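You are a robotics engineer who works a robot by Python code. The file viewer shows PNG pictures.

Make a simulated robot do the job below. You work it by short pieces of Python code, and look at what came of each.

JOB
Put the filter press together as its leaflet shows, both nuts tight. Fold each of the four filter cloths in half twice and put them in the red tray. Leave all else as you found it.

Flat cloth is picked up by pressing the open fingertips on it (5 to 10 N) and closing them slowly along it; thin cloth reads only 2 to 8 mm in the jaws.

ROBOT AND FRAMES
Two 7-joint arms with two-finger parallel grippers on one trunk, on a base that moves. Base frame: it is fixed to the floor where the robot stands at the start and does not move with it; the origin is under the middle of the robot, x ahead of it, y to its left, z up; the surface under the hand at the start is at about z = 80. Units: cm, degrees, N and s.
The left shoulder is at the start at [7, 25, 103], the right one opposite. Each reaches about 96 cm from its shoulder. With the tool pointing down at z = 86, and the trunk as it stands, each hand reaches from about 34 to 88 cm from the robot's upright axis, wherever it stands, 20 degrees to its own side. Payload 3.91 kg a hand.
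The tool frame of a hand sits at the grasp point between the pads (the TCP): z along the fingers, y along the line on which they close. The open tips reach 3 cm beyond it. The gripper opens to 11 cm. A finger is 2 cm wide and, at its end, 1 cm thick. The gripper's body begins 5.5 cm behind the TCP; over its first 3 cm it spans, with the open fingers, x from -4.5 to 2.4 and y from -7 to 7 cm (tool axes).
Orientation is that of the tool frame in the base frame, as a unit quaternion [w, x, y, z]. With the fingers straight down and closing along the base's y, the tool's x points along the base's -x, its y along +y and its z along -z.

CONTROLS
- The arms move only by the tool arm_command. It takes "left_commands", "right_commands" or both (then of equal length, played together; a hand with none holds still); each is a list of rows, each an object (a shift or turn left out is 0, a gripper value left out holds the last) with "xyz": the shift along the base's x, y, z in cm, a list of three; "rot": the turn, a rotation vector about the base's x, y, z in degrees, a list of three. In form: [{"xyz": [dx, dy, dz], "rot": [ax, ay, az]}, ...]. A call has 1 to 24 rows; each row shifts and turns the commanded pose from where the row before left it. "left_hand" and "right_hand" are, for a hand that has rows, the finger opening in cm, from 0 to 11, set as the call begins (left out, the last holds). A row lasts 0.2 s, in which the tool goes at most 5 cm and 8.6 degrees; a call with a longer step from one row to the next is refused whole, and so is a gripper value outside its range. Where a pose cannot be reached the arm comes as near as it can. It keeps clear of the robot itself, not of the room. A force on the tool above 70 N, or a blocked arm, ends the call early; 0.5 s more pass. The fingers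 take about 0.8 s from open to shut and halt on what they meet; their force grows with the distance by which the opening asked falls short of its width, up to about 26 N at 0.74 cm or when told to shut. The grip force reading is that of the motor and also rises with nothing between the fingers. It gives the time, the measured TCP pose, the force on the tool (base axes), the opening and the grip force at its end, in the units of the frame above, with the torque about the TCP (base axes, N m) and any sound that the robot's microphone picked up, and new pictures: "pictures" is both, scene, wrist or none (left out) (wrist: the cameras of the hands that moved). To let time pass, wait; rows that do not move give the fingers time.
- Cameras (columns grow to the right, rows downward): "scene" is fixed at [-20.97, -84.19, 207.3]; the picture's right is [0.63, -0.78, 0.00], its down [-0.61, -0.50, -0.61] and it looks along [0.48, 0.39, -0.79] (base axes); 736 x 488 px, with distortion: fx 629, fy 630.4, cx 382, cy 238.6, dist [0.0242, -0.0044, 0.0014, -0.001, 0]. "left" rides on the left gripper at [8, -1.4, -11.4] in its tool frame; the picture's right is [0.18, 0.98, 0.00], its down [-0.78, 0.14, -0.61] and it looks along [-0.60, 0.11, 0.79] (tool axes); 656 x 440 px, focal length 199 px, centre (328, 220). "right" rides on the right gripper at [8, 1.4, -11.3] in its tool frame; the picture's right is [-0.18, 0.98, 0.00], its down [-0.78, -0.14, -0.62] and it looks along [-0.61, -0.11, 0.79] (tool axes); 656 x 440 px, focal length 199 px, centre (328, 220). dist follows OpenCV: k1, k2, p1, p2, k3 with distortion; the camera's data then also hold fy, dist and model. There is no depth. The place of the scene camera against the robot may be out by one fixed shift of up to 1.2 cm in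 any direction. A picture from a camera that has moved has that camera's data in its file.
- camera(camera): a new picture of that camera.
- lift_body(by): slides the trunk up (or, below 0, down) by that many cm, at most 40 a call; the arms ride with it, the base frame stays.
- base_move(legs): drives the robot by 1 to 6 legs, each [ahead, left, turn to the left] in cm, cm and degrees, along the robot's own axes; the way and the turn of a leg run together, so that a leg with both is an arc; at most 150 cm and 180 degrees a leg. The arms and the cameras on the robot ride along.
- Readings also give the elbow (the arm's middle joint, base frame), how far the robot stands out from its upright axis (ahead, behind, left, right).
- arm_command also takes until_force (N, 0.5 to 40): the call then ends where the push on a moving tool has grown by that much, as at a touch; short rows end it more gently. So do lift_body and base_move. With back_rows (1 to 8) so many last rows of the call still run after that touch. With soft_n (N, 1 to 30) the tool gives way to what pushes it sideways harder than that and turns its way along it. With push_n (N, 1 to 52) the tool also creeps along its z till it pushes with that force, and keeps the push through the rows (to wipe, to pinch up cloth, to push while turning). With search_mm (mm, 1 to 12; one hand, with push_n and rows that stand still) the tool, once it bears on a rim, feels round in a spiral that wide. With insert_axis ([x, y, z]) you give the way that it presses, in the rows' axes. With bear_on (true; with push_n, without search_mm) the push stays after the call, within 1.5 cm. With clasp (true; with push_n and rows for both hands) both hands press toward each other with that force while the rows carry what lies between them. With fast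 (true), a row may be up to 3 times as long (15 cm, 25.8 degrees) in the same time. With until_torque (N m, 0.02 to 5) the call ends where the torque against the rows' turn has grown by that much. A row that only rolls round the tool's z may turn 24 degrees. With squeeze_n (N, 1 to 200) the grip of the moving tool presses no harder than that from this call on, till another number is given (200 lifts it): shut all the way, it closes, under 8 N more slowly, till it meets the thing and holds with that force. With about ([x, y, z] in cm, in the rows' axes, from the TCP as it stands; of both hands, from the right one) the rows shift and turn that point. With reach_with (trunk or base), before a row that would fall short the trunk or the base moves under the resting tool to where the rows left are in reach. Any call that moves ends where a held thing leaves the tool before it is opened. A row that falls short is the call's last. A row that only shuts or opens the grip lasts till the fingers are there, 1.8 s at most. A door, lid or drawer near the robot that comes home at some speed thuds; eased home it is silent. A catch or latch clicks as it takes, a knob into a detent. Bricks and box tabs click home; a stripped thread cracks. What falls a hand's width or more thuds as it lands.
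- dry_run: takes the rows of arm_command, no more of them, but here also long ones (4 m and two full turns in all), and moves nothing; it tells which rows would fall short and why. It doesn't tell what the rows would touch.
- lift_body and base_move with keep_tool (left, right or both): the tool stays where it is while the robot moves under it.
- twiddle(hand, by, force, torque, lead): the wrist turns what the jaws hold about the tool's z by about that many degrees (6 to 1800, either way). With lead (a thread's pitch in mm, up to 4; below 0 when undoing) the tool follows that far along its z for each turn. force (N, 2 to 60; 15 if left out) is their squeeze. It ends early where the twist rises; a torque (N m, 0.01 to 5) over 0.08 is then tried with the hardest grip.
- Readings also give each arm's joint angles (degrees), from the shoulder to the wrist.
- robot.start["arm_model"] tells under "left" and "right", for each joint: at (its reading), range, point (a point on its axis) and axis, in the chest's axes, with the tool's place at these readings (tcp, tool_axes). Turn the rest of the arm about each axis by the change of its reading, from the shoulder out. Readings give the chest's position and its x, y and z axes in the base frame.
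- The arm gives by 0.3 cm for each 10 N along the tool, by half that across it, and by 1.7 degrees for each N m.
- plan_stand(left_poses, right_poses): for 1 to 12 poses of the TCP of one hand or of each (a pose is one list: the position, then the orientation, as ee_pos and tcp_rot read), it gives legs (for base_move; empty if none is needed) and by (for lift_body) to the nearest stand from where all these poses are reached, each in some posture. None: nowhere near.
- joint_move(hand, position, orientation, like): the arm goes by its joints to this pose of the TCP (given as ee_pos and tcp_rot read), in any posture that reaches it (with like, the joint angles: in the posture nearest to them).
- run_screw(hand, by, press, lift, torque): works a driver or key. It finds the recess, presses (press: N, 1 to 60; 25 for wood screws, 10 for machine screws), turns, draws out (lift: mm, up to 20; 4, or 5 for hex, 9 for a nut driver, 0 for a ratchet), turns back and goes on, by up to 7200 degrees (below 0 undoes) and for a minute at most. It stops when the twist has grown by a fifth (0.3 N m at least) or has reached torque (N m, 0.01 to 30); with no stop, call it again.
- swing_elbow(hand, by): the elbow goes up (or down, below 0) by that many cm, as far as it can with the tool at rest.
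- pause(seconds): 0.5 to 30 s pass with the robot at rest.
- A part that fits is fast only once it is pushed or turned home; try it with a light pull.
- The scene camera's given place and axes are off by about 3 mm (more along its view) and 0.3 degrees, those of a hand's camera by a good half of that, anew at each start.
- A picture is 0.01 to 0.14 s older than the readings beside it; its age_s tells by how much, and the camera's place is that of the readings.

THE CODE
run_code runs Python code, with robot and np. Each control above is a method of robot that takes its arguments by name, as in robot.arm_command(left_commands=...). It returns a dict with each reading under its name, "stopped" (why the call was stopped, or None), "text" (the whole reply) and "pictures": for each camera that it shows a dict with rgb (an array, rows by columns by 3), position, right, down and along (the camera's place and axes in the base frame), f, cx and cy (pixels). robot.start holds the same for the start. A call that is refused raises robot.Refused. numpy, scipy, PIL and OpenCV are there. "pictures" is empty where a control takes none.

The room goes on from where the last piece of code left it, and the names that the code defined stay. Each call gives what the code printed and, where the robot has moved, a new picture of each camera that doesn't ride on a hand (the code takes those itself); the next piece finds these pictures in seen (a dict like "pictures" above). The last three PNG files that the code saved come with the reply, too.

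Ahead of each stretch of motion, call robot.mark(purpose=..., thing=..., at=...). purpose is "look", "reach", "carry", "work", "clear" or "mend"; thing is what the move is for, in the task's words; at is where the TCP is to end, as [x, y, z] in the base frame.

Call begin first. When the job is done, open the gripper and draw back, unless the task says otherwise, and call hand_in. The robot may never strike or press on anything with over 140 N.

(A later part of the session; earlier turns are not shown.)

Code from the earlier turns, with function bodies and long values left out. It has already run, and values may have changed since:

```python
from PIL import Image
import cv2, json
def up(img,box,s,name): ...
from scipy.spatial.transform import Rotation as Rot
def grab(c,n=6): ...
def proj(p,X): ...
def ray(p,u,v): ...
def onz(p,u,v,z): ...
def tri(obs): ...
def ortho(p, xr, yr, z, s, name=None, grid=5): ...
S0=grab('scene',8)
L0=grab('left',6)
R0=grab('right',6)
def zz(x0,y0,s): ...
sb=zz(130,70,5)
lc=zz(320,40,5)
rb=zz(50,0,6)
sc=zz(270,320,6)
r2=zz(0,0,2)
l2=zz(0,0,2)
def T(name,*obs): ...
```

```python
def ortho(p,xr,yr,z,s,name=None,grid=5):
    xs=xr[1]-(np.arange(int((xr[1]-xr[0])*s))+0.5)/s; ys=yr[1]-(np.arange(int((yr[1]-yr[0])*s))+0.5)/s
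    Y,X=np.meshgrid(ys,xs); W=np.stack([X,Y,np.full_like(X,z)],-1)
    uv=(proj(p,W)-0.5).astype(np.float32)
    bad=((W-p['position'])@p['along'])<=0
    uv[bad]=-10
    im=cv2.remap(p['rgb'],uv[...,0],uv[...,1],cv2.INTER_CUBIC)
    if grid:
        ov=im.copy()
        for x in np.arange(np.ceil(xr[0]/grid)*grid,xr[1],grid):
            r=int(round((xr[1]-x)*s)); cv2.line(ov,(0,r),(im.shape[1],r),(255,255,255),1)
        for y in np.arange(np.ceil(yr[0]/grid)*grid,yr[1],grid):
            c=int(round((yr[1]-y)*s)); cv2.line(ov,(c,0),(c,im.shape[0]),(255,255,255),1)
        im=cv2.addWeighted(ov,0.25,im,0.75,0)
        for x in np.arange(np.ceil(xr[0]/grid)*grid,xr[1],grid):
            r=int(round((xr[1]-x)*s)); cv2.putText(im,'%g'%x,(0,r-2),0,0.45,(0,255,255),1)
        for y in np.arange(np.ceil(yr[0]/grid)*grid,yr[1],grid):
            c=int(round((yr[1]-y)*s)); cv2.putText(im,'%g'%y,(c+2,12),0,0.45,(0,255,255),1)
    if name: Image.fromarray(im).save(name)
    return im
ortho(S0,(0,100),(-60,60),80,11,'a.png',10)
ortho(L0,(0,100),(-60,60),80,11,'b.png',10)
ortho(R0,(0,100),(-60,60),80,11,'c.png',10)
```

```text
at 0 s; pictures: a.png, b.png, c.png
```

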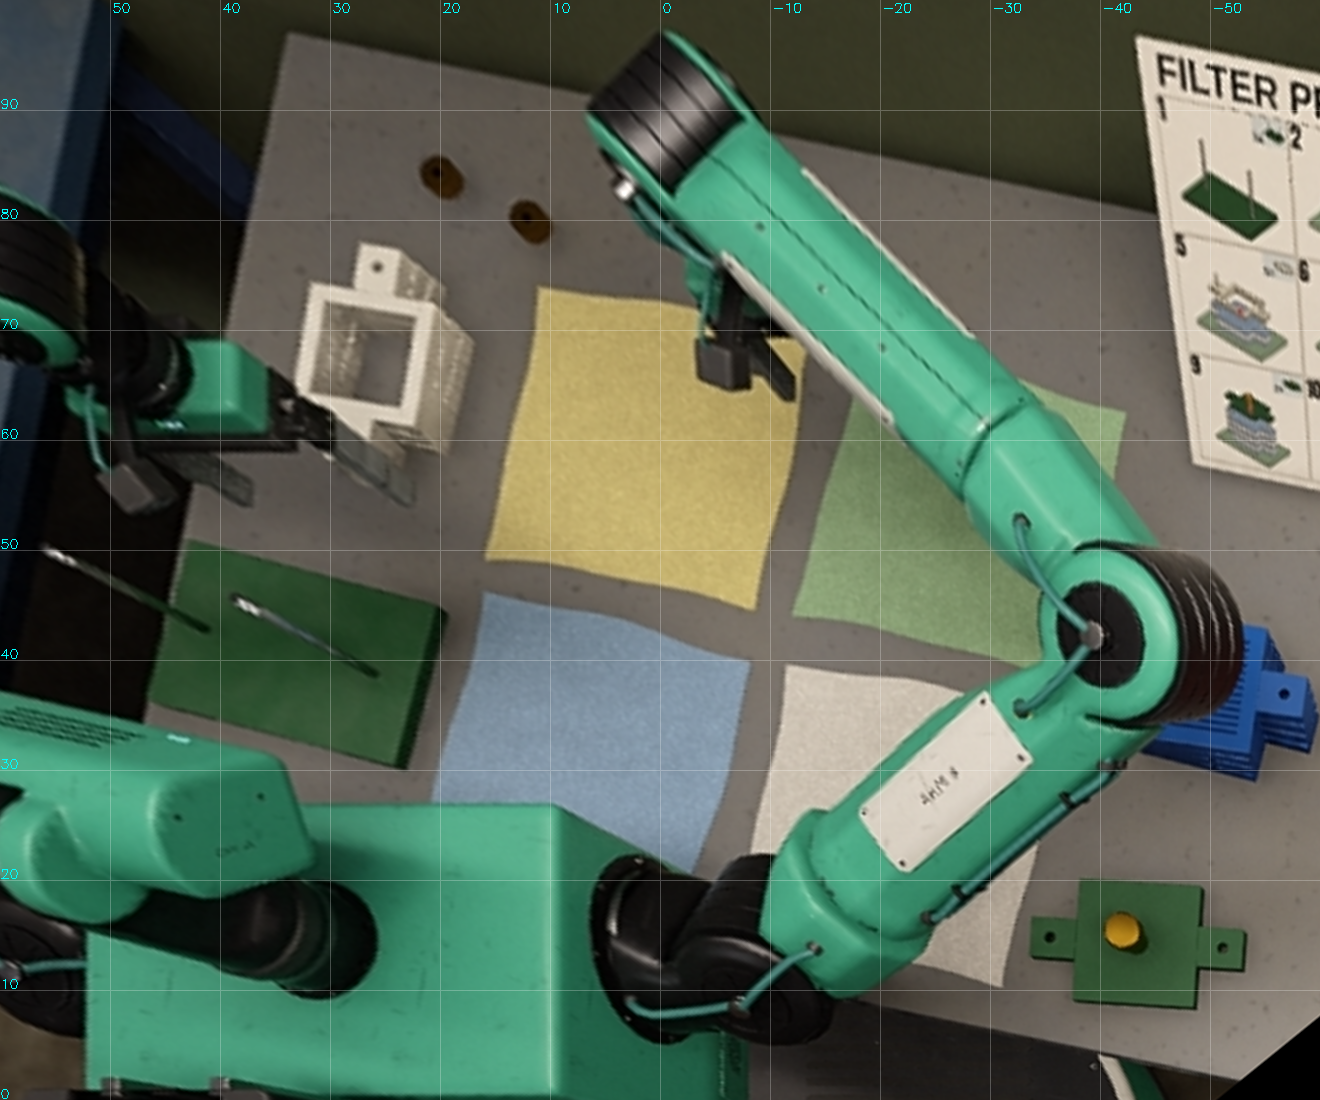

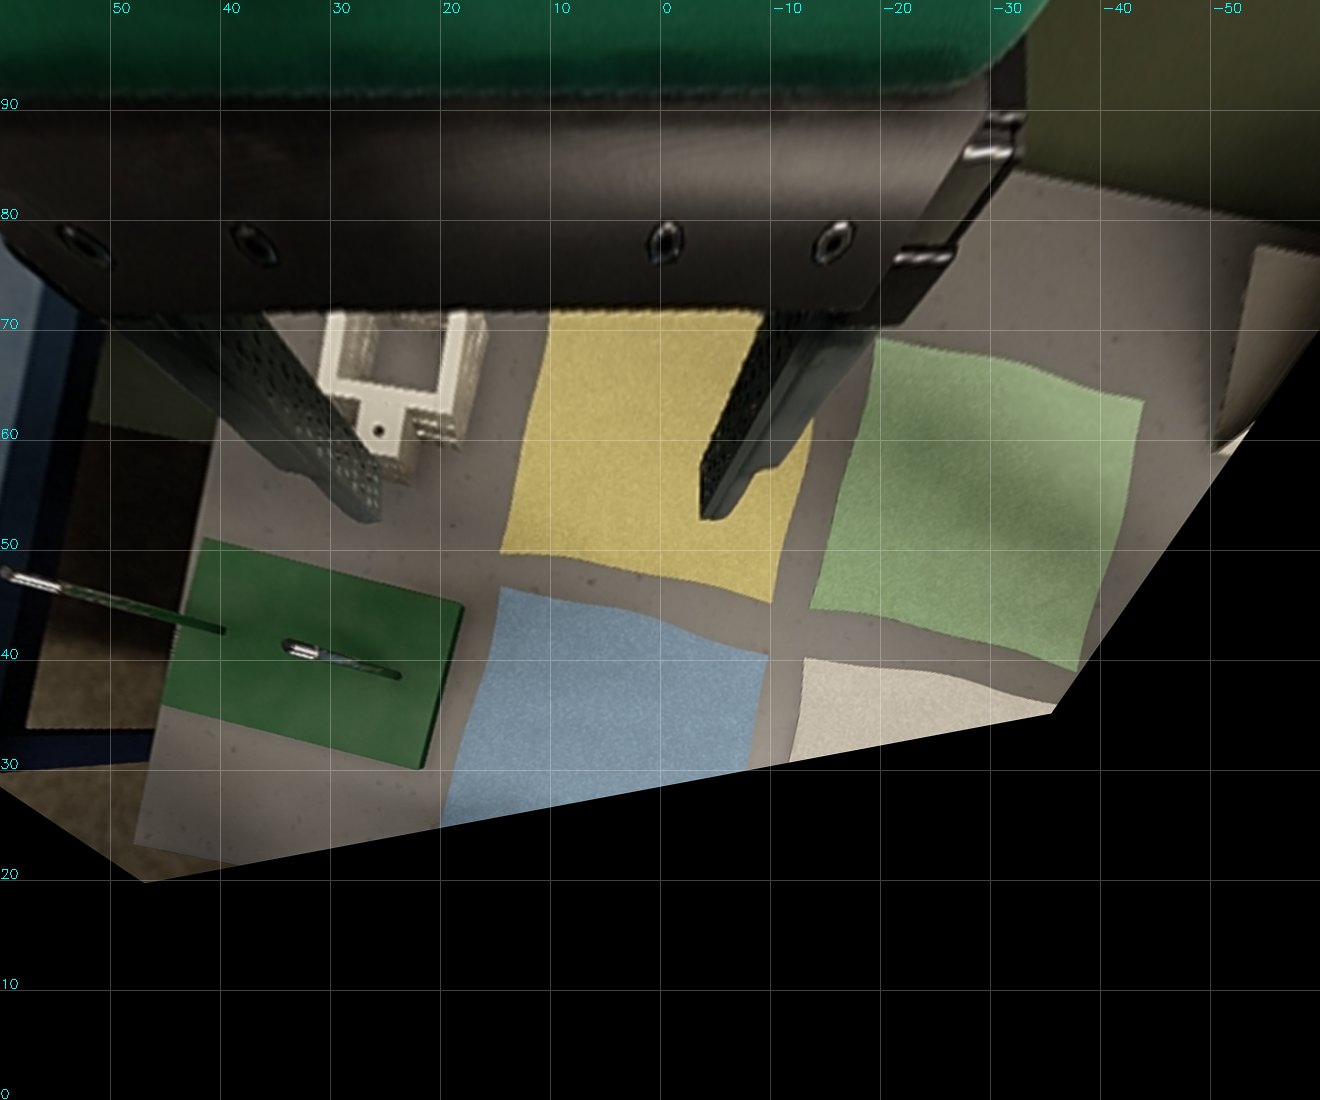

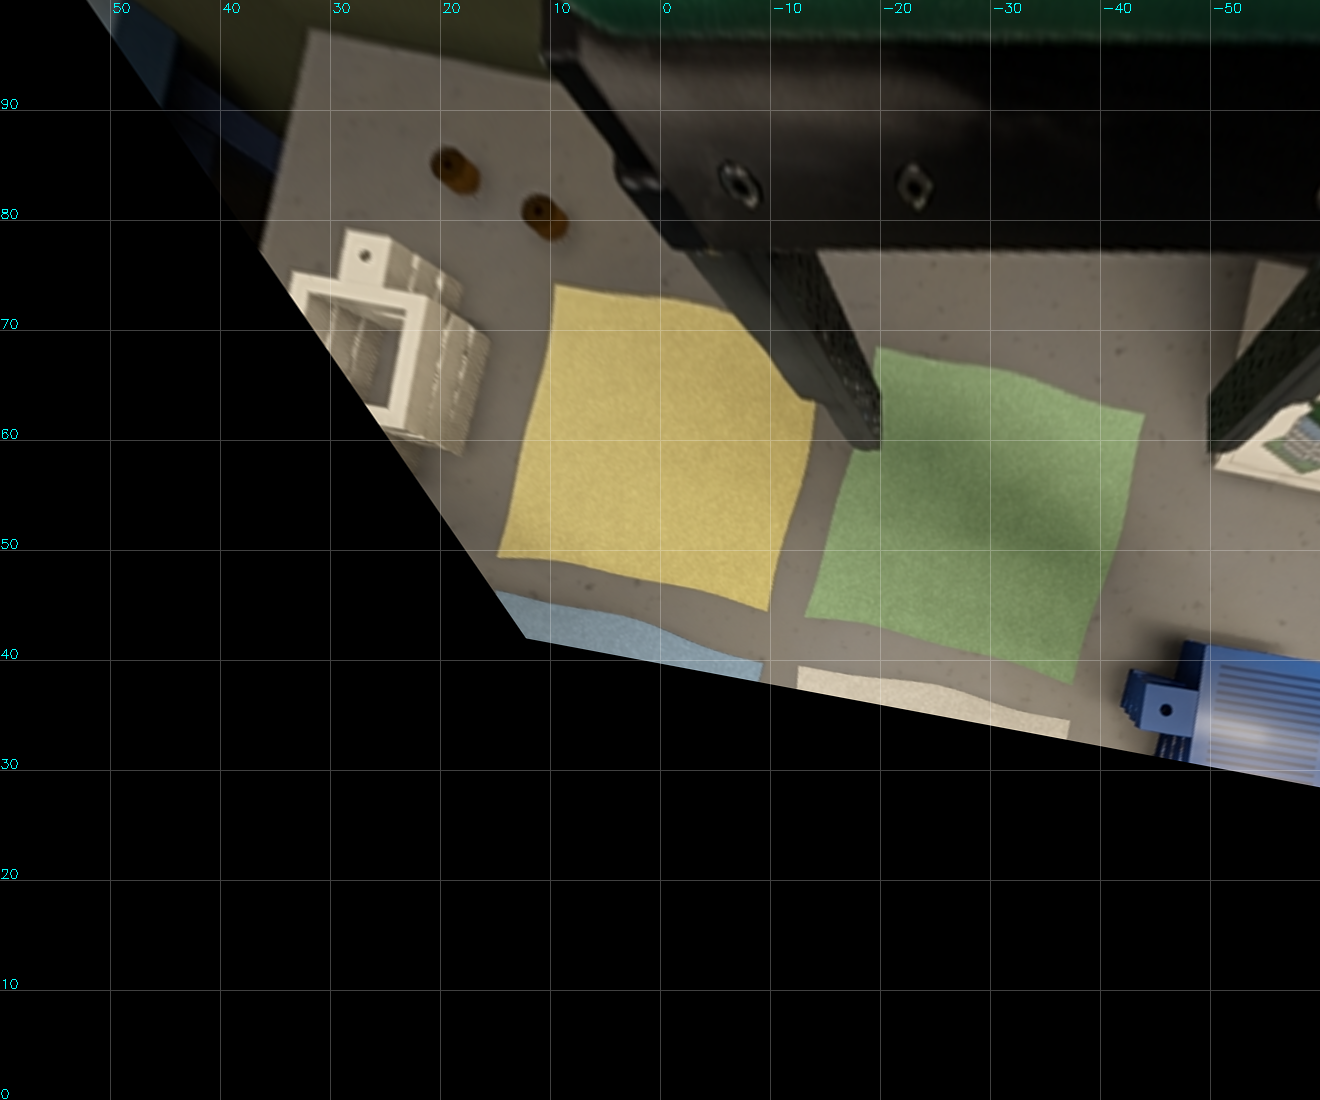

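```python
from scipy.optimize import least_squares
def o2w(px,py,xr=(0,100),yr=(-60,60),s=11,z=80): return np.array([xr[1]-py/s,yr[1]-px/s,z])
# table-level correspondences, in ortho px
cs={'y1':((485,559),(499,553),(497,556)),'y2':((755,610),(773,603),(768,611)),'y3':((538,287),None,(555,284)),
    'b1':((483,592),(500,587),None),'b2':((751,661),(768,655),(763,663)),'w1':((785,665),(804,658),(798,666)),
    'g1':((792,615),(810,608),(805,616)),'g3':((1127,412),(1145,401),(1145,414)),'g4':(None,(875,338),(876,346)),'g2':(None,(1078,671),(1074,684)),
    't':((289,32),None,(310,29))}
cams=[S0,L0,R0]
obs=[]
for k,v in cs.items():
    for i,q in enumerate(v):
        if q is not None: obs.append((k,i,proj(cams[i],o2w(*q))))
keys=list(cs)
def adj(p,d):
    q=dict(p); Rm=Rot.from_rotvec(np.radians(d[3:6])).as_matrix()
    q['position']=p['position']+d[:3]
    for a in('right','down','along'): q[a]=Rm@p[a]
    return q
def res(x):
    cc=[adj(cams[i],x[6*i:6*i+6]) for i in range(3)]; zt=x[18]; r=[]
    for k,i,uv in obs:
        j=keys.index(k); r+=list((proj(cc[i],[x[19+2*j],x[20+2*j],zt])-uv)/0.5)
    r+=list(x[0:3]/0.8)+list(x[3:6]/0.2)+list(x[6:9]/0.25)+list(x[9:12]/0.3)+list(x[12:15]/0.25)+list(x[15:18]/0.3)+[(zt-80)/0.5]
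    return np.array(r)
x0=np.zeros(19+2*len(keys));x0[18]=80
for j,k in enumerate(keys): x0[19+2*j:21+2*j]=o2w(*[q for q in cs[k] if q][0])[:2]
sol=least_squares(res,x0); print(np.round(sol.x[:19],2), np.round(np.abs(sol.fun).max(),2))
dS,dL,dR=sol.x[:6],sol.x[6:12],sol.x[12:18]
S1,L1,R1=adj(S0,dS),adj(L0,dL),adj(R0,dR)
T('rodA tip',(S1,sb(323,427)),(L1,lc(714,540)))
T('rodA base',(S1,sb(379,598)),(L1,lc(502,408)))
T('rodB tip',(S1,sb(191,257)),(L1,lc(1150,795)))
T('rodB base',(S1,sb(252,430)),(L1,lc(833,605)))
T('base c1',(S1,sb(290,704)),(L1,lc(580,80)))
T('base c2',(S1,sb(538,586)),(L1,lc(287,565)))
T('base c3',(S1,sb(347,342)),(L1,lc(738,795)))
T('base c4',(S1,sb(105,452)),(L1,lc(1102,452)))
T('nut1',(S1,sb(1075,303)),(R1,r2(1046,453)))
T('nut2',(S1,sb(1018,210)),(R1,r2(1103,469)))
T('white hole far',(S1,sb(854,246)),(R1,r2(1215,408)))
T('white corner',(S1,sb(724,398)),(L1,lc(176,918)),(R1,r2(1278,268)))
T('blue hole R',(S1,sc(1085,304)),(R1,rb(264,294)))
T('blue corner',(S1,sc(1143,165)),(R1,rb(538,599)))
T('blue lug corner',(S1,sc(1156,311)),(R1,rb(246,409)))
T('blue lug corner',(S1,sc(1089,371)),(R1,rb(114,182)))
```

```text
[ 2.700e-01 -5.900e-01 -2.200e-01 -9.000e-02 -3.000e-02 -1.200e-01
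 -2.200e-01  1.000e-01  2.000e-02 -7.000e-02  6.000e-02 -4.900e-01
  2.000e-01 -4.000e-02 -1.300e-01  1.600e-01 -2.200e-01  4.400e-01
  8.052e+01] 1.64
rodA tip [38.14 23.11 94.75] [array([ 0., -0.]), array([ 0.1, -0. ])]
rodA base [38.03 22.83 82.35] [array([ 0.1, -0. ]), array([ 0.2, -0.1])]
rodB tip [41.97 37.74 95.22] [array([ 0. , -0.4]), array([-0.3, -0.7])]
rodB base [42.09 37.93 82.17] [array([0.3, 0.2]), array([0.7, 0. ])]
base c1 [30.15 21.06 82.21] [array([-0.6, -0.1]), array([-1.3,  0.7])]
base c2 [44.58 18.04 81.01] [array([-0.1,  0. ]), array([-0.1,  0.1])]
base c3 [49.93 39.   82.53] [array([0.1, 0. ]), array([ 0.2, -0. ])]
base c4 [35.81 42.91 82.33] [array([-0.1, -0.2]), array([-0.4, -0.1])]
nut1 [79.98 10.43 80.7 ] [array([-0.1,  0. ]), array([-0.1,  0.1])]
nut2 [83.75 18.21 80.99] [array([-0.1,  0. ]), array([-0. ,  0.1])]
white hole far [72.75 20.81 84.27] [array([ 0. , -0.1]), array([ 0.1, -0.1])]
white corner [58.84 17.38 84.24] [array([0.4, 1.2]), array([ 0.4, -0.6]), array([2.4, 1.9])]
blue hole R [ 34.48 -58.89  85.9 ] [array([-0.1,  0. ]), array([-0. ,  0.2])]
blue corner [ 40.21 -57.4   85.9 ] [array([-0.1,  0.1]), array([-0. ,  0.2])]
blue lug corner [ 35.94 -60.98  85.8 ] [array([ 0.2, -0.1]), array([-0. , -0.4])]
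blue lug corner [ 32.53 -60.41  85.81] [array([-0.2,  0.1]), array([0. , 0.5])]
at 0 s; pictures: none, as the robot has not moved
```

```python
a=ortho(R1,(24,46),(-64,-38),85.85,30,None,2); b=ortho(S1,(24,46),(-64,-38),85.85,30,None,2)
Image.fromarray(np.hstack([a,b])).save('a.png')
a=ortho(R1,(52,78),(12,32),84.25,25,None,2); b=ortho(S1,(52,78),(12,32),84.25,25,None,2); c=ortho(L1,(52,78),(12,32),84.25,25,None,2)
Image.fromarray(np.hstack([a,b,c])).save('b.png')
ortho(S1,(4,24),(-58,-32),81.4,40,'c.png',2)
```

```text
at 0 s; pictures: a.png, b.png, c.png
```

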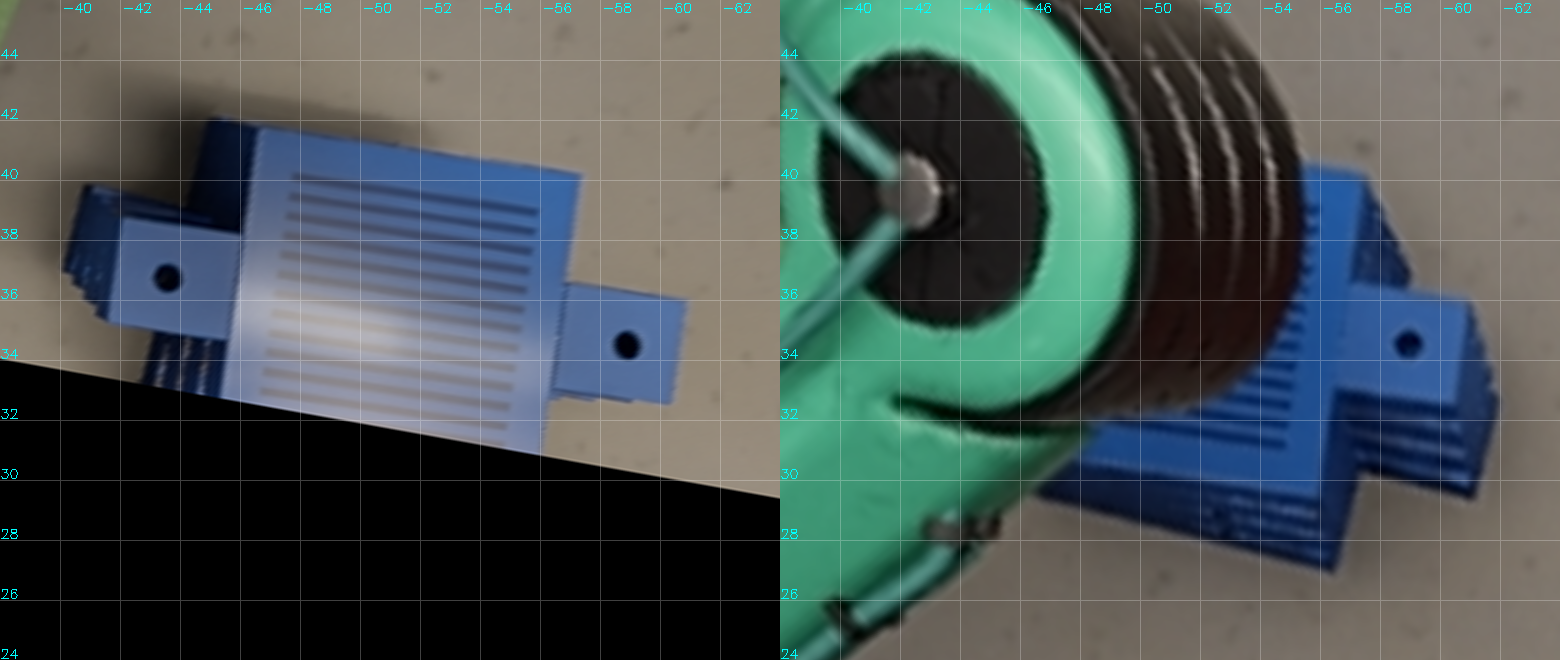

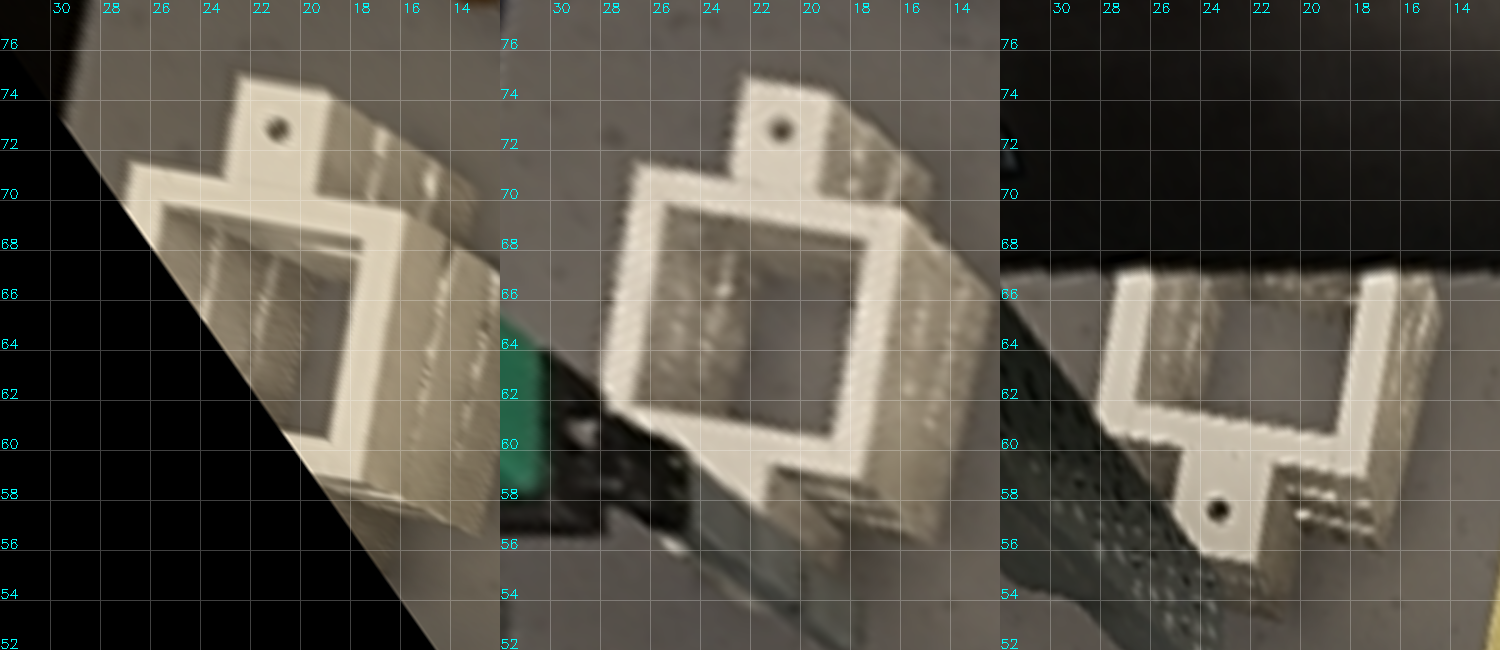

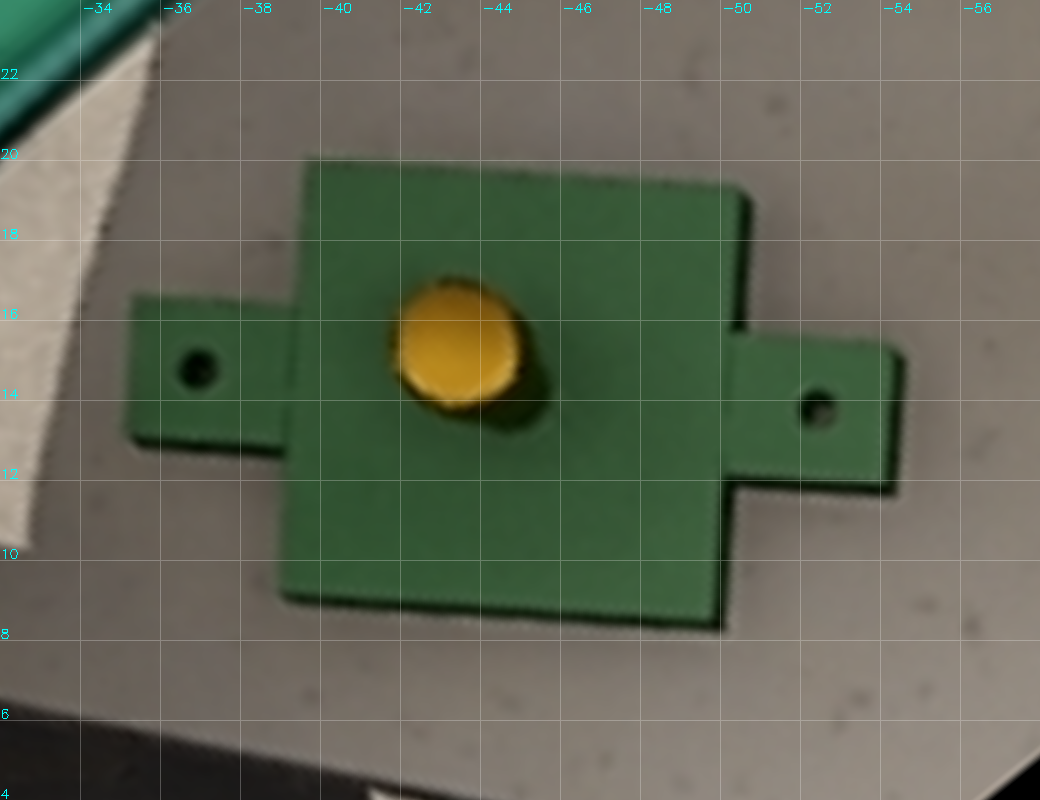

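```python
from scipy.spatial.transform import Slerp
from scipy.interpolate import CubicSpline, PchipInterpolator
np.set_printoptions(suppress=True,precision=3,linewidth=150)
ST=dict(robot.start)
def q2R(q): return Rot.from_quat([q[1],q[2],q[3],q[0]]).as_matrix()
def R2q(R):
    q=Rot.from_matrix(R).as_quat(); return [float(q[3]),float(q[0]),float(q[1]),float(q[2])]
def pose(h): return np.array(ST[h+'_ee_pos'],float),q2R(ST[h+'_tcp_rot'])
Z=np.array([0,0,1.])
def U(az): return np.array([np.cos(np.radians(az)),np.sin(np.radians(az)),0])
def TR(az,th=0):
    # tool x (camera side) toward azimuth az; fingers leaning th degrees toward az
    u=U(az);t=np.radians(th); z=u*np.sin(t)-Z*np.cos(t); x=u*np.cos(t)+Z*np.sin(t)
    return np.stack([x,np.cross(z,x),z],1)
def path(p0,R0_,wps,v=4.0,w=7.5,n=None,ease=True):
    # smooth path through waypoints [(pos,R)], returns rows
    Ps=[np.array(p0,float)]+[np.array(a,float) for a,b in wps]; Rs=[R0_]
    for a,b in wps: Rs.append(Rs[-1] if b is None else b)
    RR=Rot.from_matrix(np.array(Rs))
    d=[max(np.linalg.norm(Ps[i+1]-Ps[i])/v,np.degrees((RR[i+1]*RR[i].inv()).magnitude())/w,1e-3) for i in range(len(wps))]
    t=np.r_[0,np.cumsum(d)]; f=PchipInterpolator(t,np.array(Ps)); sl=Slerp(t,RR)
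    N=n or max(1,int(np.ceil(t[-1]))+(1 if ease and t[-1]>0.3 else 0))
    while True:
        wgt=np.ones(N)
        if ease and N>=3: wgt[0]=wgt[-1]=0.5
        s=np.clip(np.r_[0,np.cumsum(wgt)]/wgt.sum()*t[-1],0,t[-1])
        PP=f(s);Q=sl(s)
        rows=[{'xyz':[float(x) for x in PP[i+1]-PP[i]],'rot':[float(x) for x in np.degrees((Q[i+1]*Q[i].inv()).as_rotvec())]} for i in range(N)]
        if max(np.linalg.norm(r['xyz']) for r in rows)<4.95 and max(np.linalg.norm(r['rot']) for r in rows)<8.5: return rows
        N+=1
def upd(r):
    for k,v in r.items():
        if k not in('pictures',): ST[k]=v
    return r
def show(h=None):
    for hh in ([h] if h else ['left','right']):
        print(hh,'pos',ST[hh+'_ee_pos'],'F',ST[hh+'_wrist_force'],'M',ST[hh+'_moment'],'w',ST[hh+'_gripper_width'],ST[hh+'_gripper_force'],'j',ST[hh+'_joint angles'],'elb',ST[hh+'_elbow'])
    print('t',ST['t'],'stopped',ST['stopped'],'chest',ST['chest position'])
def dry(h,wps,frm=None):
    p,R=pose(h); rows=[]
    for a,b in wps:
        b=R if b is None else b
        rows.append({'xyz':[float(x) for x in np.array(a)-p],'rot':[float(x) for x in np.degrees(Rot.from_matrix(b@R.T).as_rotvec())]}); p,R=np.array(a,float),b
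    r=robot.dry_run(**{h+'_commands':rows}); return r
th=40
r=dry('right',[([34,-60,95],TR(82,th)),([34,-60,87.6],None),([34,-60,84],None),([34,-60,101],None),([38,21.5,101],TR(75,th)),([38,21.5,85.4],None)]); print(r['text'])
r=dry('left',[([50,22,105],TR(270,20)),([56,23.5,95],TR(351,th)),([56,23.5,84],None),([56,23.5,102],None),([42.4,39.3,102],TR(255,th)),([42.4,39.3,86.5],None)]); print(r['text'])
r=dry('left',[([50,22,105],TR(90,20)),([56,23.5,95],TR(351,th)),([56,23.5,84],None),([56,23.5,102],None),([42.4,39.3,102],TR(255,th)),([42.4,39.3,86.5],None)]); print(r['text'])
print(r.keys())
```

```text
right hand would fall short: row 5, 6 (row 5: the arm would meet the other arm; short by 10.6 cm and 1.0 degrees; another posture of the arm reaches the last pose; with reach_with the robot looks for a place from which the rows are in reach)
left hand would fall short: row 2, 3, 4, 5 (row 2: joint 3, 7 at its end (1 is at the shoulder); short by 6.3 cm and 45.0 degrees; another posture of the arm reaches the last pose; with reach_with the robot looks for a place from which the rows are in reach)
left hand would fall short: row 5, 6 (row 5: joint 7 at its end (1 is at the shoulder); short by 13.6 cm and 63.0 degrees; another posture of the arm reaches the last pose; with reach_with the robot looks for a place from which the rows are in reach)
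dict_keys(['stopped', 'text', 'left hand would fall short', 'pictures'])
at 0 s; pictures: scene
```

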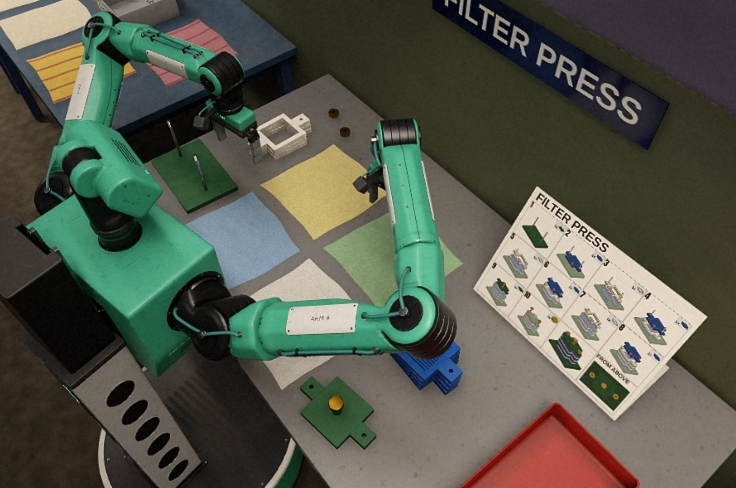

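```python
AM=robot.start['arm_model']
def fk(h,q,chest=None,axes=None,full=False):
    m=AM[h]; chest=np.array(ST['chest position'] if chest is None else chest,float); A=np.array(ST['chest axes'] if axes is None else axes,float).T
    Rm=np.eye(3); t=np.zeros(3); pts=[];axs=[]
    for i in range(7):
        a=np.array(m['axis'][i]);a=a/np.linalg.norm(a);p=np.array(m['point'][i])
        pts.append(A@(Rm@p+t)+chest); axs.append(A@Rm@a)
        Ri=Rot.from_rotvec(a*np.radians(q[i]-m['at'][i])).as_matrix()
        t=Rm@(p-Ri@p)+t; Rm=Rm@Ri
    P=A@(Rm@np.array(m['tcp'])+t)+chest; Rt=A@Rm@np.array(m['tool_axes']).T
    return (P,Rt,np.array(pts),np.array(axs)) if full else (P,Rt)
def ik(h,P,Rt,q0,chest=None,axes=None,elb=None,it=60):
    q=np.array(q0,float); rg=np.array(AM[h]['range'])
    for k in range(it):
        p,R,pts,axs=fk(h,q,chest,axes,True)
        e=np.r_[np.array(P)-p,20*Rot.from_matrix(Rt@R.T).as_rotvec()]
        J=np.vstack([np.cross(axs,p-pts).T,20*axs.T])
        if elb is not None:
            Je=np.cross(axs,pts[3]-pts)[:,2]*np.array([1,1,1,0,0,0,0]); J=np.vstack([J,0.1*Je]); e=np.r_[e,0.1*(elb-pts[3][2])]
        dq=J.T@np.linalg.solve(J@J.T+0.3*np.eye(len(e)),e); dq=np.degrees(dq); dq*=min(1,15/max(1e-9,np.abs(dq).max()))
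        q=np.clip(q+dq,rg[:,0],rg[:,1])
        if np.abs(dq).max()<0.02: break
    return q,np.linalg.norm(e[:3]),np.degrees(np.linalg.norm(e[3:6])/20),pts
def trace(h,wps,q0=None,start=None,chest=None,axes=None,elb=None):
    q=np.array(ST[h+'_joint angles'] if q0 is None else q0,float); p,R=fk(h,q,chest,axes)
    for a,b in wps:
        b=R if b is None else b; sl=Slerp([0,1],Rot.from_matrix([R,b])); a=np.array(a,float)
        n=int(max(np.linalg.norm(a-p)/6,np.degrees(Rot.from_matrix(b@R.T).magnitude())/12))+1
        for s in np.linspace(0,1,n+1)[1:]: q,e1,e2,pts=ik(h,p+(a-p)*s,sl(s).as_matrix(),q,chest,axes,elb,it=15)
        print(h,a,np.round(q),'err',round(e1,1),round(e2,1),'elb',np.round(pts[3]),'wr',np.round(pts[5])); p,R=a,b
    return q
print(fk('left',ST['left_joint angles']))
trace('right',[([34,-60,95],TR(82,th)),([34,-60,87.6],None),([34,-60,84],None),([34,-60,101],None),([38,21.5,101],TR(75,th)),([38,21.5,85.4],None)],elb=118)
print()
trace('left',[([50,22,105],TR(90,20)),([56,23.5,95],TR(351,th)),([56,23.5,84],None),([56,23.5,102],None),([38,21.5,102],TR(75,th)),([38,21.5,86.5],None)],elb=118)
print()
trace('left',[([42.4,39.3,102],TR(255,th)),([42.4,39.3,86.5],None),([42.4,39.3,102],None),([56,23.5,95],TR(351,th)),([56,23.5,84],None)],elb=118)
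print()
ql=np.array(ST['left_joint angles'])+[0,0,0,0,-180,196.2,-180]
trace('left',[([42.4,39.3,102],TR(255,th)),([42.4,39.3,86.5],None),([42.4,39.3,102],None),([56,23.5,95],TR(351,th)),([56,23.5,84],None)],q0=ql,elb=118)
```

```text
(array([ 41.343,   8.457, 106.104]), array([[-1.   , -0.005,  0.007],
       [-0.005,  1.   ,  0.001],
       [-0.007,  0.001, -1.   ]]))
right [ 34. -60.  95.] [  35.  118.  -51.   97.  -28.   83. -105.] err 0.0 0.0 elb [ -2. -61. 118.] wr [ 32. -72. 110.]
right [ 34.  -60.   87.6] [  27.  116.  -55.   98.  -27.   74. -113.] err 0.0 0.0 elb [  1. -62. 118.] wr [ 32. -72. 102.]
right [ 34. -60.  84.] [  21.  115.  -55.   98.  -24.   70. -118.] err 0.0 0.0 elb [  2. -62. 118.] wr [ 32. -72.  99.]
right [ 34. -60. 101.] [ 38. 119. -45.  95. -28.  91. -99.] err 0.0 0.0 elb [ -3. -61. 118.] wr [ 32. -72. 116.]
right [ 38.   21.5 101. ] [-66. 147.  96. 122. -99.  57.  49.] err 22.9 25.8 elb [ 39. -45. 117.] wr [ 40.  -8. 122.]
right [38.  21.5 85.4] [ -66.  147.   71.  127. -129.   41.   73.] err 25.8 30.5 elb [ 39. -45. 116.] wr [ 42. -10. 106.]

left [ 50.  22. 105.] [ 118.   40.  -94.  108.  107. -115.  -23.] err 0.0 0.0 elb [ 35.  49. 118.] wr [ 50.  16. 123.]
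left [56.  23.5 95. ] [ 131.   55. -126.  128.   68.  -57. -109.] err 0.0 0.0 elb [ 26.  57. 118.] wr [ 44.  25. 110.]
left [56.  23.5 84. ] [ 126.   48. -142.  128.   46.  -47.  -89.] err 0.0 0.0 elb [ 30.  54. 118.] wr [44. 25. 99.]
left [ 56.   23.5 102. ] [ 132.   56. -115.  125.   79.  -65. -117.] err 0.0 0.0 elb [ 25.  57. 118.] wr [ 44.  25. 117.]
left [ 38.   21.5 102. ] [ 117.   35.  -90.  133.  110. -115.  -11.] err 3.7 11.1 elb [ 37.  46. 118.] wr [ 35.  10. 117.]
left [38.  21.5 86.5] [ 116.   28. -119.  137.   93. -102.   -3.] err 0.0 0.0 elb [ 40.  42. 118.] wr [ 35.  10. 101.]

left [ 42.4  39.3 102. ] [ 170.   71. -147.  110.  151.  -85.   93.] err 10.6 18.1 elb [ 11.  62. 117.] wr [ 43.  46. 126.]
left [42.4 39.3 86.5] [ 170.   74. -147.  123.  143.  -69.   82.] err 23.3 39.5 elb [ 11.  63. 114.] wr [ 39.  41. 121.]
left [ 42.4  39.3 102. ] [ 170.   71. -147.  110.  151.  -85.   93.] err 10.6 18.1 elb [ 11.  62. 117.] wr [ 43.  46. 126.]
left [56.  23.5 95. ] [ 130.   55. -125.  128.   67.  -58.  172.] err 0.2 79.3 elb [ 26.  57. 118.] wr [ 44.  25. 109.]
left [56.  23.5 84. ] [ 124.   50. -138.  129.   48.  -49.  172.] err 0.6 95.0 elb [ 30.  55. 117.] wr [44. 25. 99.]

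left [ 42.4  39.3 102. ] [ 170.   71. -147.  110.  -29.   85.  -87.] err 10.6 18.1 elb [ 11.  62. 117.] wr [ 43.  46. 126.]
left [42.4 39.3 86.5] [ 170.   74. -147.  123.  -37.   69.  -98.] err 23.3 39.5 elb [ 11.  63. 114.] wr [ 39.  41. 121.]
left [ 42.4  39.3 102. ] [ 170.   71. -147.  110.  -29.   85.  -87.] err 10.6 18.1 elb [ 11.  62. 117.] wr [ 43.  46. 126.]
left [56.  23.5 95. ] [ 131.   55. -126.  128. -112.   57.   71.] err 0.0 0.0 elb [ 26.  57. 118.] wr [ 44.  25. 110.]
left [56.  23.5 84. ] [ 126.   48. -142.  128. -134.   47.   91.] err 0.0 0.0 elb [ 30.  54. 118.] wr [44. 25. 99.]
at 0 s; pictures: none, as the robot has not moved
```

```python
rng=np.random.default_rng(0)
def sols(h,P,Rt,chest=None,axes=None,n=30):
    rg=np.array(AM[h]['range']); out=[]
    for i in range(n):
        q0=rg[:,0]+(rg[:,1]-rg[:,0])*rng.uniform(0.1,0.9,7)
        q,e1,e2,pts=ik(h,P,Rt,q0,chest,axes,it=40)
        if e1<0.2 and e2<0.5: out.append((q,pts[3],np.minimum(q-rg[:,0],rg[:,1]-q).min()))
    return out
def rep(h,P,Rt,chest=None,axes=None,n=30):
    o=sols(h,P,Rt,chest,axes,n); print(h,P,len(o))
    for q,e,m in sorted(o,key=lambda a:a[1][2])[::max(1,len(o)//7)]: print('    ',np.round(q),np.round(e),round(m))
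import time; t0=time.time()
rep('left',[42.4,39.3,100],TR(255,th))
rep('left',[42.4,39.3,86.5],TR(255,th))
rep('left',[56,23.5,85],TR(351,th))
rep('right',[38,21.5,100],TR(75,th))
rep('right',[38,21.5,85.4],TR(75,th))
rep('right',[34,-60,85],TR(82,th))
print(time.time()-t0)
```

```text
left [42.4, 39.3, 100] 21
     [ 38.  64.  -3. 109. -56. 115. -55.] [19. 61. 90.] 0
     [  38.   64.   -3.  109.  124. -115.  125.] [19. 61. 90.] 0
     [ 56.  81. -34. 109. -48. 100. -67.] [ 14.  64. 100.] 15
     [ 149.   83. -136.  109.  -40.   91.  -76.] [ 12.  64. 108.] 11
     [ 158.   81. -147.  109.  141.  -90.  102.] [ 11.  64. 109.] 0
     [ 122.  -17.  106.  109. -124. -115.  -10.] [ 40.  15. 123.] 0
     [ 148.   -1.  135.  109.   40.   91. -168.] [ 30.  25. 136.] 4
left [42.4, 39.3, 86.5] 17
     [ 15.  54.   8. 112. -72. 115. -66.] [15. 58. 81.] 0
     [ 15.  54.   8. 112. -72. 115. -66.] [15. 58. 81.] 0
     [  15.   54.    9.  112.  108. -115.  114.] [15. 58. 81.] 0
     [ 39.  85. -39. 112. 126. -85.  98.] [ 11.  65. 100.] 30
     [ 83.  87. -85. 112. -52.  82. -84.] [ 11.  65. 103.] 32
     [ 95.  87. -98. 112. 129. -81.  96.] [ 11.  65. 103.] 32
     [ 141.   84. -147.  112.  132.  -78.   93.] [ 11.  65. 106.] 0
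     [102. -17. 105. 112.  71. 113. 162.] [ 45.  15. 110.] 2
     [-21. 126.  -9. 112. 164. -60.  63.] [ 17.  57. 124.] 0
left [56, 23.5, 85] 21
     [  25.   11.   -6.  129. -164.  111.    8.] [25. 32. 68.] 0
     [  28.  -23.   15.  129.  -14. -112.  148.] [26. 10. 71.] 0
     [  49.   53.  -48.  129. -136.   85.   51.] [27. 56. 87.] 15
     [  70.   60.  -73.  129. -132.   75.   61.] [28. 59. 96.] 15
     [ 103.   59. -111.  129. -130.   61.   74.] [ 29.  58. 107.] 15
     [-54. 131.  40. 129.  49. -48. -92.] [ 30.  54. 118.] 12
     [-48. 137.  31. 129.  46. -42. -85.] [ 30.  52. 122.] 10
right [38, 21.5, 100] 10
     [  53.  -23.  -45.  113. -139.  115.   13.] [37. -8. 82.] 0
     [  53.  -23.  -45.  113. -139.  115.   13.] [37. -8. 82.] 0
     [  63.  -14.  -51.  113. -127.  105.   23.] [ 42. -14.  87.] 9
     [  85.   -1.  -68.  113.   70.  -80. -144.] [ 47. -22. 100.] 22
     [  97.    3.  -77.  113. -103.   67.   40.] [ 47. -25. 108.] 26
     [  97.    3.  -77.  113.   77.  -67. -140.] [ 47. -25. 108.] 26
     [  98.    3.  -78.  113. -103.   66.   40.] [ 47. -25. 109.] 26
     [120.   4. -96. 113. -90.  43.  44.] [ 42. -26. 123.] 27
     [ 133.    1. -107.  113.  -80.   28.   42.] [ 37. -24. 130.] 24
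     [ 136.    0. -109.  113.  103.  -25. -140.] [ 35. -23. 131.] 23
right [38, 21.5, 85.4] 9
     [  34.  -14.  -54.  115. -150.  102.    3.] [ 30. -14.  72.] 9
     [  39.  -11.  -57.  115.   34.  -99. -172.] [ 32. -16.  73.] 0
     [  39.  -11.  -57.  115.   34.  -99. -172.] [ 32. -16.  73.] 0
     [  44.   -7.  -61.  115. -141.   95.   14.] [ 35. -18.  75.] 16
     [  52.   -3.  -66.  115. -136.   88.   21.] [ 39. -21.  79.] 20
     [  62.    0.  -73.  115.   50.  -81. -152.] [ 43. -23.  85.] 20
     [  71.    2.  -80.  115. -126.   73.   35.] [ 45. -25.  90.] 25
     [  72.    2.  -81.  115. -126.   71.   36.] [ 45. -25.  91.] 25
     [ 142.  -21. -131.  115.  -14.  -11.  -16.] [ 31. -10. 131.] 2
right [34, -60, 85] 22
     [-23.  59.  51.  98. -73. 115. -80.] [  1. -60.  85.] 0
     [-23.  59.  51.  98. -73. 115. -80.] [  1. -60.  85.] 0
     [-66.  70.  70.  98. -57.  95. -90.] [ -4. -63.  97.] 0
     [ 94. 108. -98.  98. 128. -89.  86.] [ -4. -64. 102.] 26
     [  98.   16.  100.   98. -107. -115.  -16.] [ 44. -38. 108.] 0
     [  50.  110.  -69.   98.  -38.   78. -105.] [ -2. -63. 111.] 37
     [ 19. 117. -54.  98. 158. -70.  62.] [  3. -61. 119.] 6
     [ 157.   42.  129.   98.   20.   69. -155.] [ 19. -53. 129.] 13
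2.792916774749756
at 0 s; pictures: none, as the robot has not moved
```

```python
def plane_view(p,O,ex,ey,xr,yr,s,grid=1,gain=1.0):
    # picture right = ex, picture down = ey
    a=xr[0]+(np.arange(int((xr[1]-xr[0])*s))+0.5)/s; b=yr[0]+(np.arange(int((yr[1]-yr[0])*s))+0.5)/s
    A,B=np.meshgrid(a,b); W=np.array(O)+A[...,None]*ex+B[...,None]*ey
    uv=(proj(p,W)-0.5).astype(np.float32); uv[((W-p['position'])@p['along'])<=0]=-10
    im=cv2.remap(p['rgb'],uv[...,0],uv[...,1],cv2.INTER_CUBIC)
    if gain!=1: im=(255*(im/255.)**(1/gain)).astype(np.uint8)
    if grid:
        ov=im.copy()
        for x in np.arange(np.ceil(xr[0]/grid)*grid,xr[1],grid): c=int(round((x-xr[0])*s)); cv2.line(ov,(c,0),(c,im.shape[0]),(255,255,0),1)
        for y in np.arange(np.ceil(yr[0]/grid)*grid,yr[1],grid): c=int(round((y-yr[0])*s)); cv2.line(ov,(0,c),(im.shape[1],c),(255,255,0),1)
        im=cv2.addWeighted(ov,0.3,im,0.7,0)
        for x in np.arange(np.ceil(xr[0]/grid)*grid,xr[1],grid): c=int(round((x-xr[0])*s)); cv2.putText(im,'%g'%x,(c+2,12),0,0.45,(0,255,255),1)
        for y in np.arange(np.ceil(yr[0]/grid)*grid,yr[1],grid): c=int(round((y-yr[0])*s)); cv2.putText(im,'%g'%y,(0,c-2),0,0.45,(0,255,255),1)
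    return im
ims=[]
for h,pp in(('left',L0),('right',R0)):
    p,R=pose(h)
    for sg in(-1,1): ims.append(plane_view(pp,p+sg*5.5*R[:,1],R[:,0],R[:,2],(-3,3),(-5,5),60,1,1.8))
Image.fromarray(np.hstack(ims)).save('a.png')
def dry2(L,Rr):
    out={}
    for h,wps in(('left',L),('right',Rr)):
        p,R=pose(h); rows=[]
        for a,b in wps:
            b=R if b is None else b; a=p if a is None else np.array(a,float)
            rows.append({'xyz':[float(x) for x in a-p],'rot':[float(x) for x in np.degrees(Rot.from_matrix(b@R.T).as_rotvec())]}); p,R=a,b
        out[h+'_commands']=rows
    return robot.dry_run(**out)['text']
N_=(None,None)
print(dry2([([66,26.7,94],TR(171)),N_,N_,N_,N_,N_,N_,([66,26.7,84],None),([66,26.7,101],None),([44.6,29.2,101],TR(75)),([44.6,29.2,86.5],None)],
 [([34,-60,95],TR(82,th)),([34,-60,84],None),([34,-60,99],None),([42,-20,100],None),([38,21.5,100],TR(75,th)),([38,21.5,85.4],None),([37,15,100],None),([42,-20,100],None),([34,-60,95],TR(82,th)),N_,N_]))
print(dry2([([66,26.7,94],TR(171)),N_,N_,N_,N_,N_],
 [([14.3,-46,95],TR(87,th)),([14.3,-46,85],None),([20,-46,100],None),([42,-20,103],None),([40,29,103],TR(75,th)),([40,29,96],None)]))
```

```text
every row is in reach
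every row is in reach
at 0 s; pictures: scene, a.png
```

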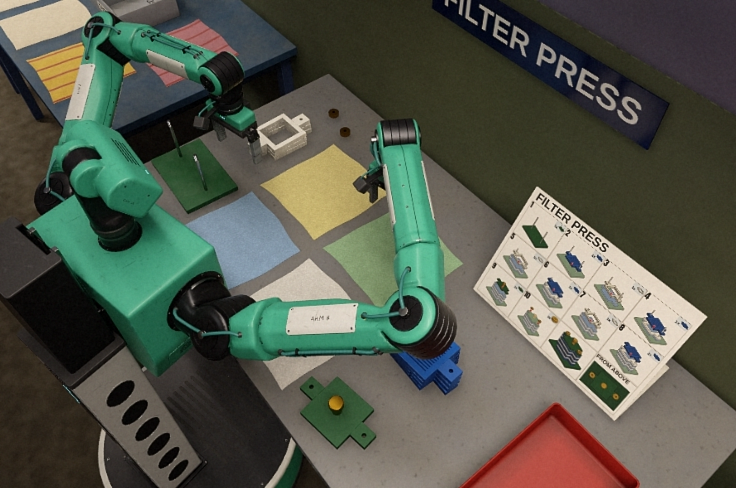

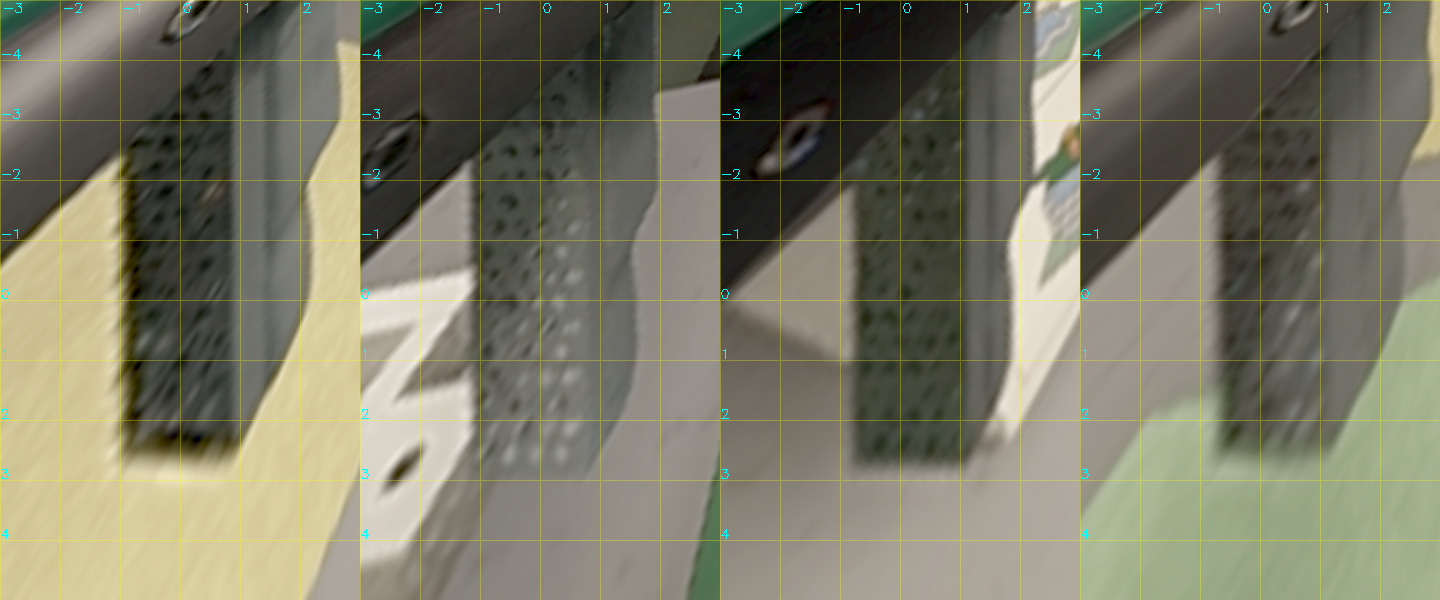

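```python
def go(L=None,Rr=None,lw=None,rw=None,v=4.0,w=7.5,ease=True,quiet=False,**kw):
    W={'left':L,'right':Rr}; rows={}
    for h in W:
        if W[h] is not None: rows[h]=path(*pose(h),W[h],v,w,None,ease)
    N=max(len(r) for r in rows.values())
    for h in rows:
        if len(rows[h])<N: rows[h]=path(*pose(h),W[h],v,w,N,ease)
    for i in range(0,N,24):
        a={h+'_commands':rows[h][i:i+24] for h in rows}
        if lw is not None: a['left_hand']=lw
        if rw is not None: a['right_hand']=rw
        r=upd(robot.arm_command(**a,**kw))
        if r['stopped']: print('STOP',r['stopped']); break
    ex=[l for l in r['text'].split('\n') if not any(l.startswith(k) for k in('t:','left_','right_','trunk travel','robot x','stands','chest'))]
    if ex: print(ex)
    if not quiet:
        for h in rows: show(h)
    return r
def mark(purpose,thing,at): robot.mark(purpose=purpose,thing=thing,at=[float(round(x,1)) for x in at])
def look(h,n=3):
    p=grab(h,n); p['tcp'],p['R']=pose(h); return p
mark('reach','blue plate',[34.4,-59.7,94])
r=go([([66,26.7,93],TR(171))],[([38,-52,101],TR(110,28)),([34.4,-59.7,94],TR(81.8,th))],lw=4.5,rw=6.5)
Rb1=look('right');Lw1=look('left')
up(Rb1['rgb'],(0,0,656,440),2,'a.png');up(Lw1['rgb'],(0,0,656,440),2,'b.png')
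```

```text
["left joints allow a turn about the tool's z of: [200.0, -140.0]", "right joints allow a turn about the tool's z of: [260.0, -100.0]"]
left pos [65.84, 26.73, 93.08] F [0.2, 0.0, 0.0] M [-0.01, 0.02, 0.0] w 4.48 0.1 j [100.3, 42.5, -91.9, 85.4, 97.1, -95.7, 34.0] elb [37.4, 50.5, 108.41]
t 4.2 stopped None chest [0.29, -0.1, 102.91]
right pos [34.28, -59.62, 94.12] F [-0.1, 0.0, 0.0] M [0.0, 0.0, 0.0] w 6.5 0.3 j [125.7, 108.6, -104.8, 98.5, -56.3, 106.8, -78.1] elb [-1.59, -63.49, 96.2]
t 4.2 stopped None chest [0.29, -0.1, 102.91]
at 4 s; pictures: scene, a.png, b.png
```

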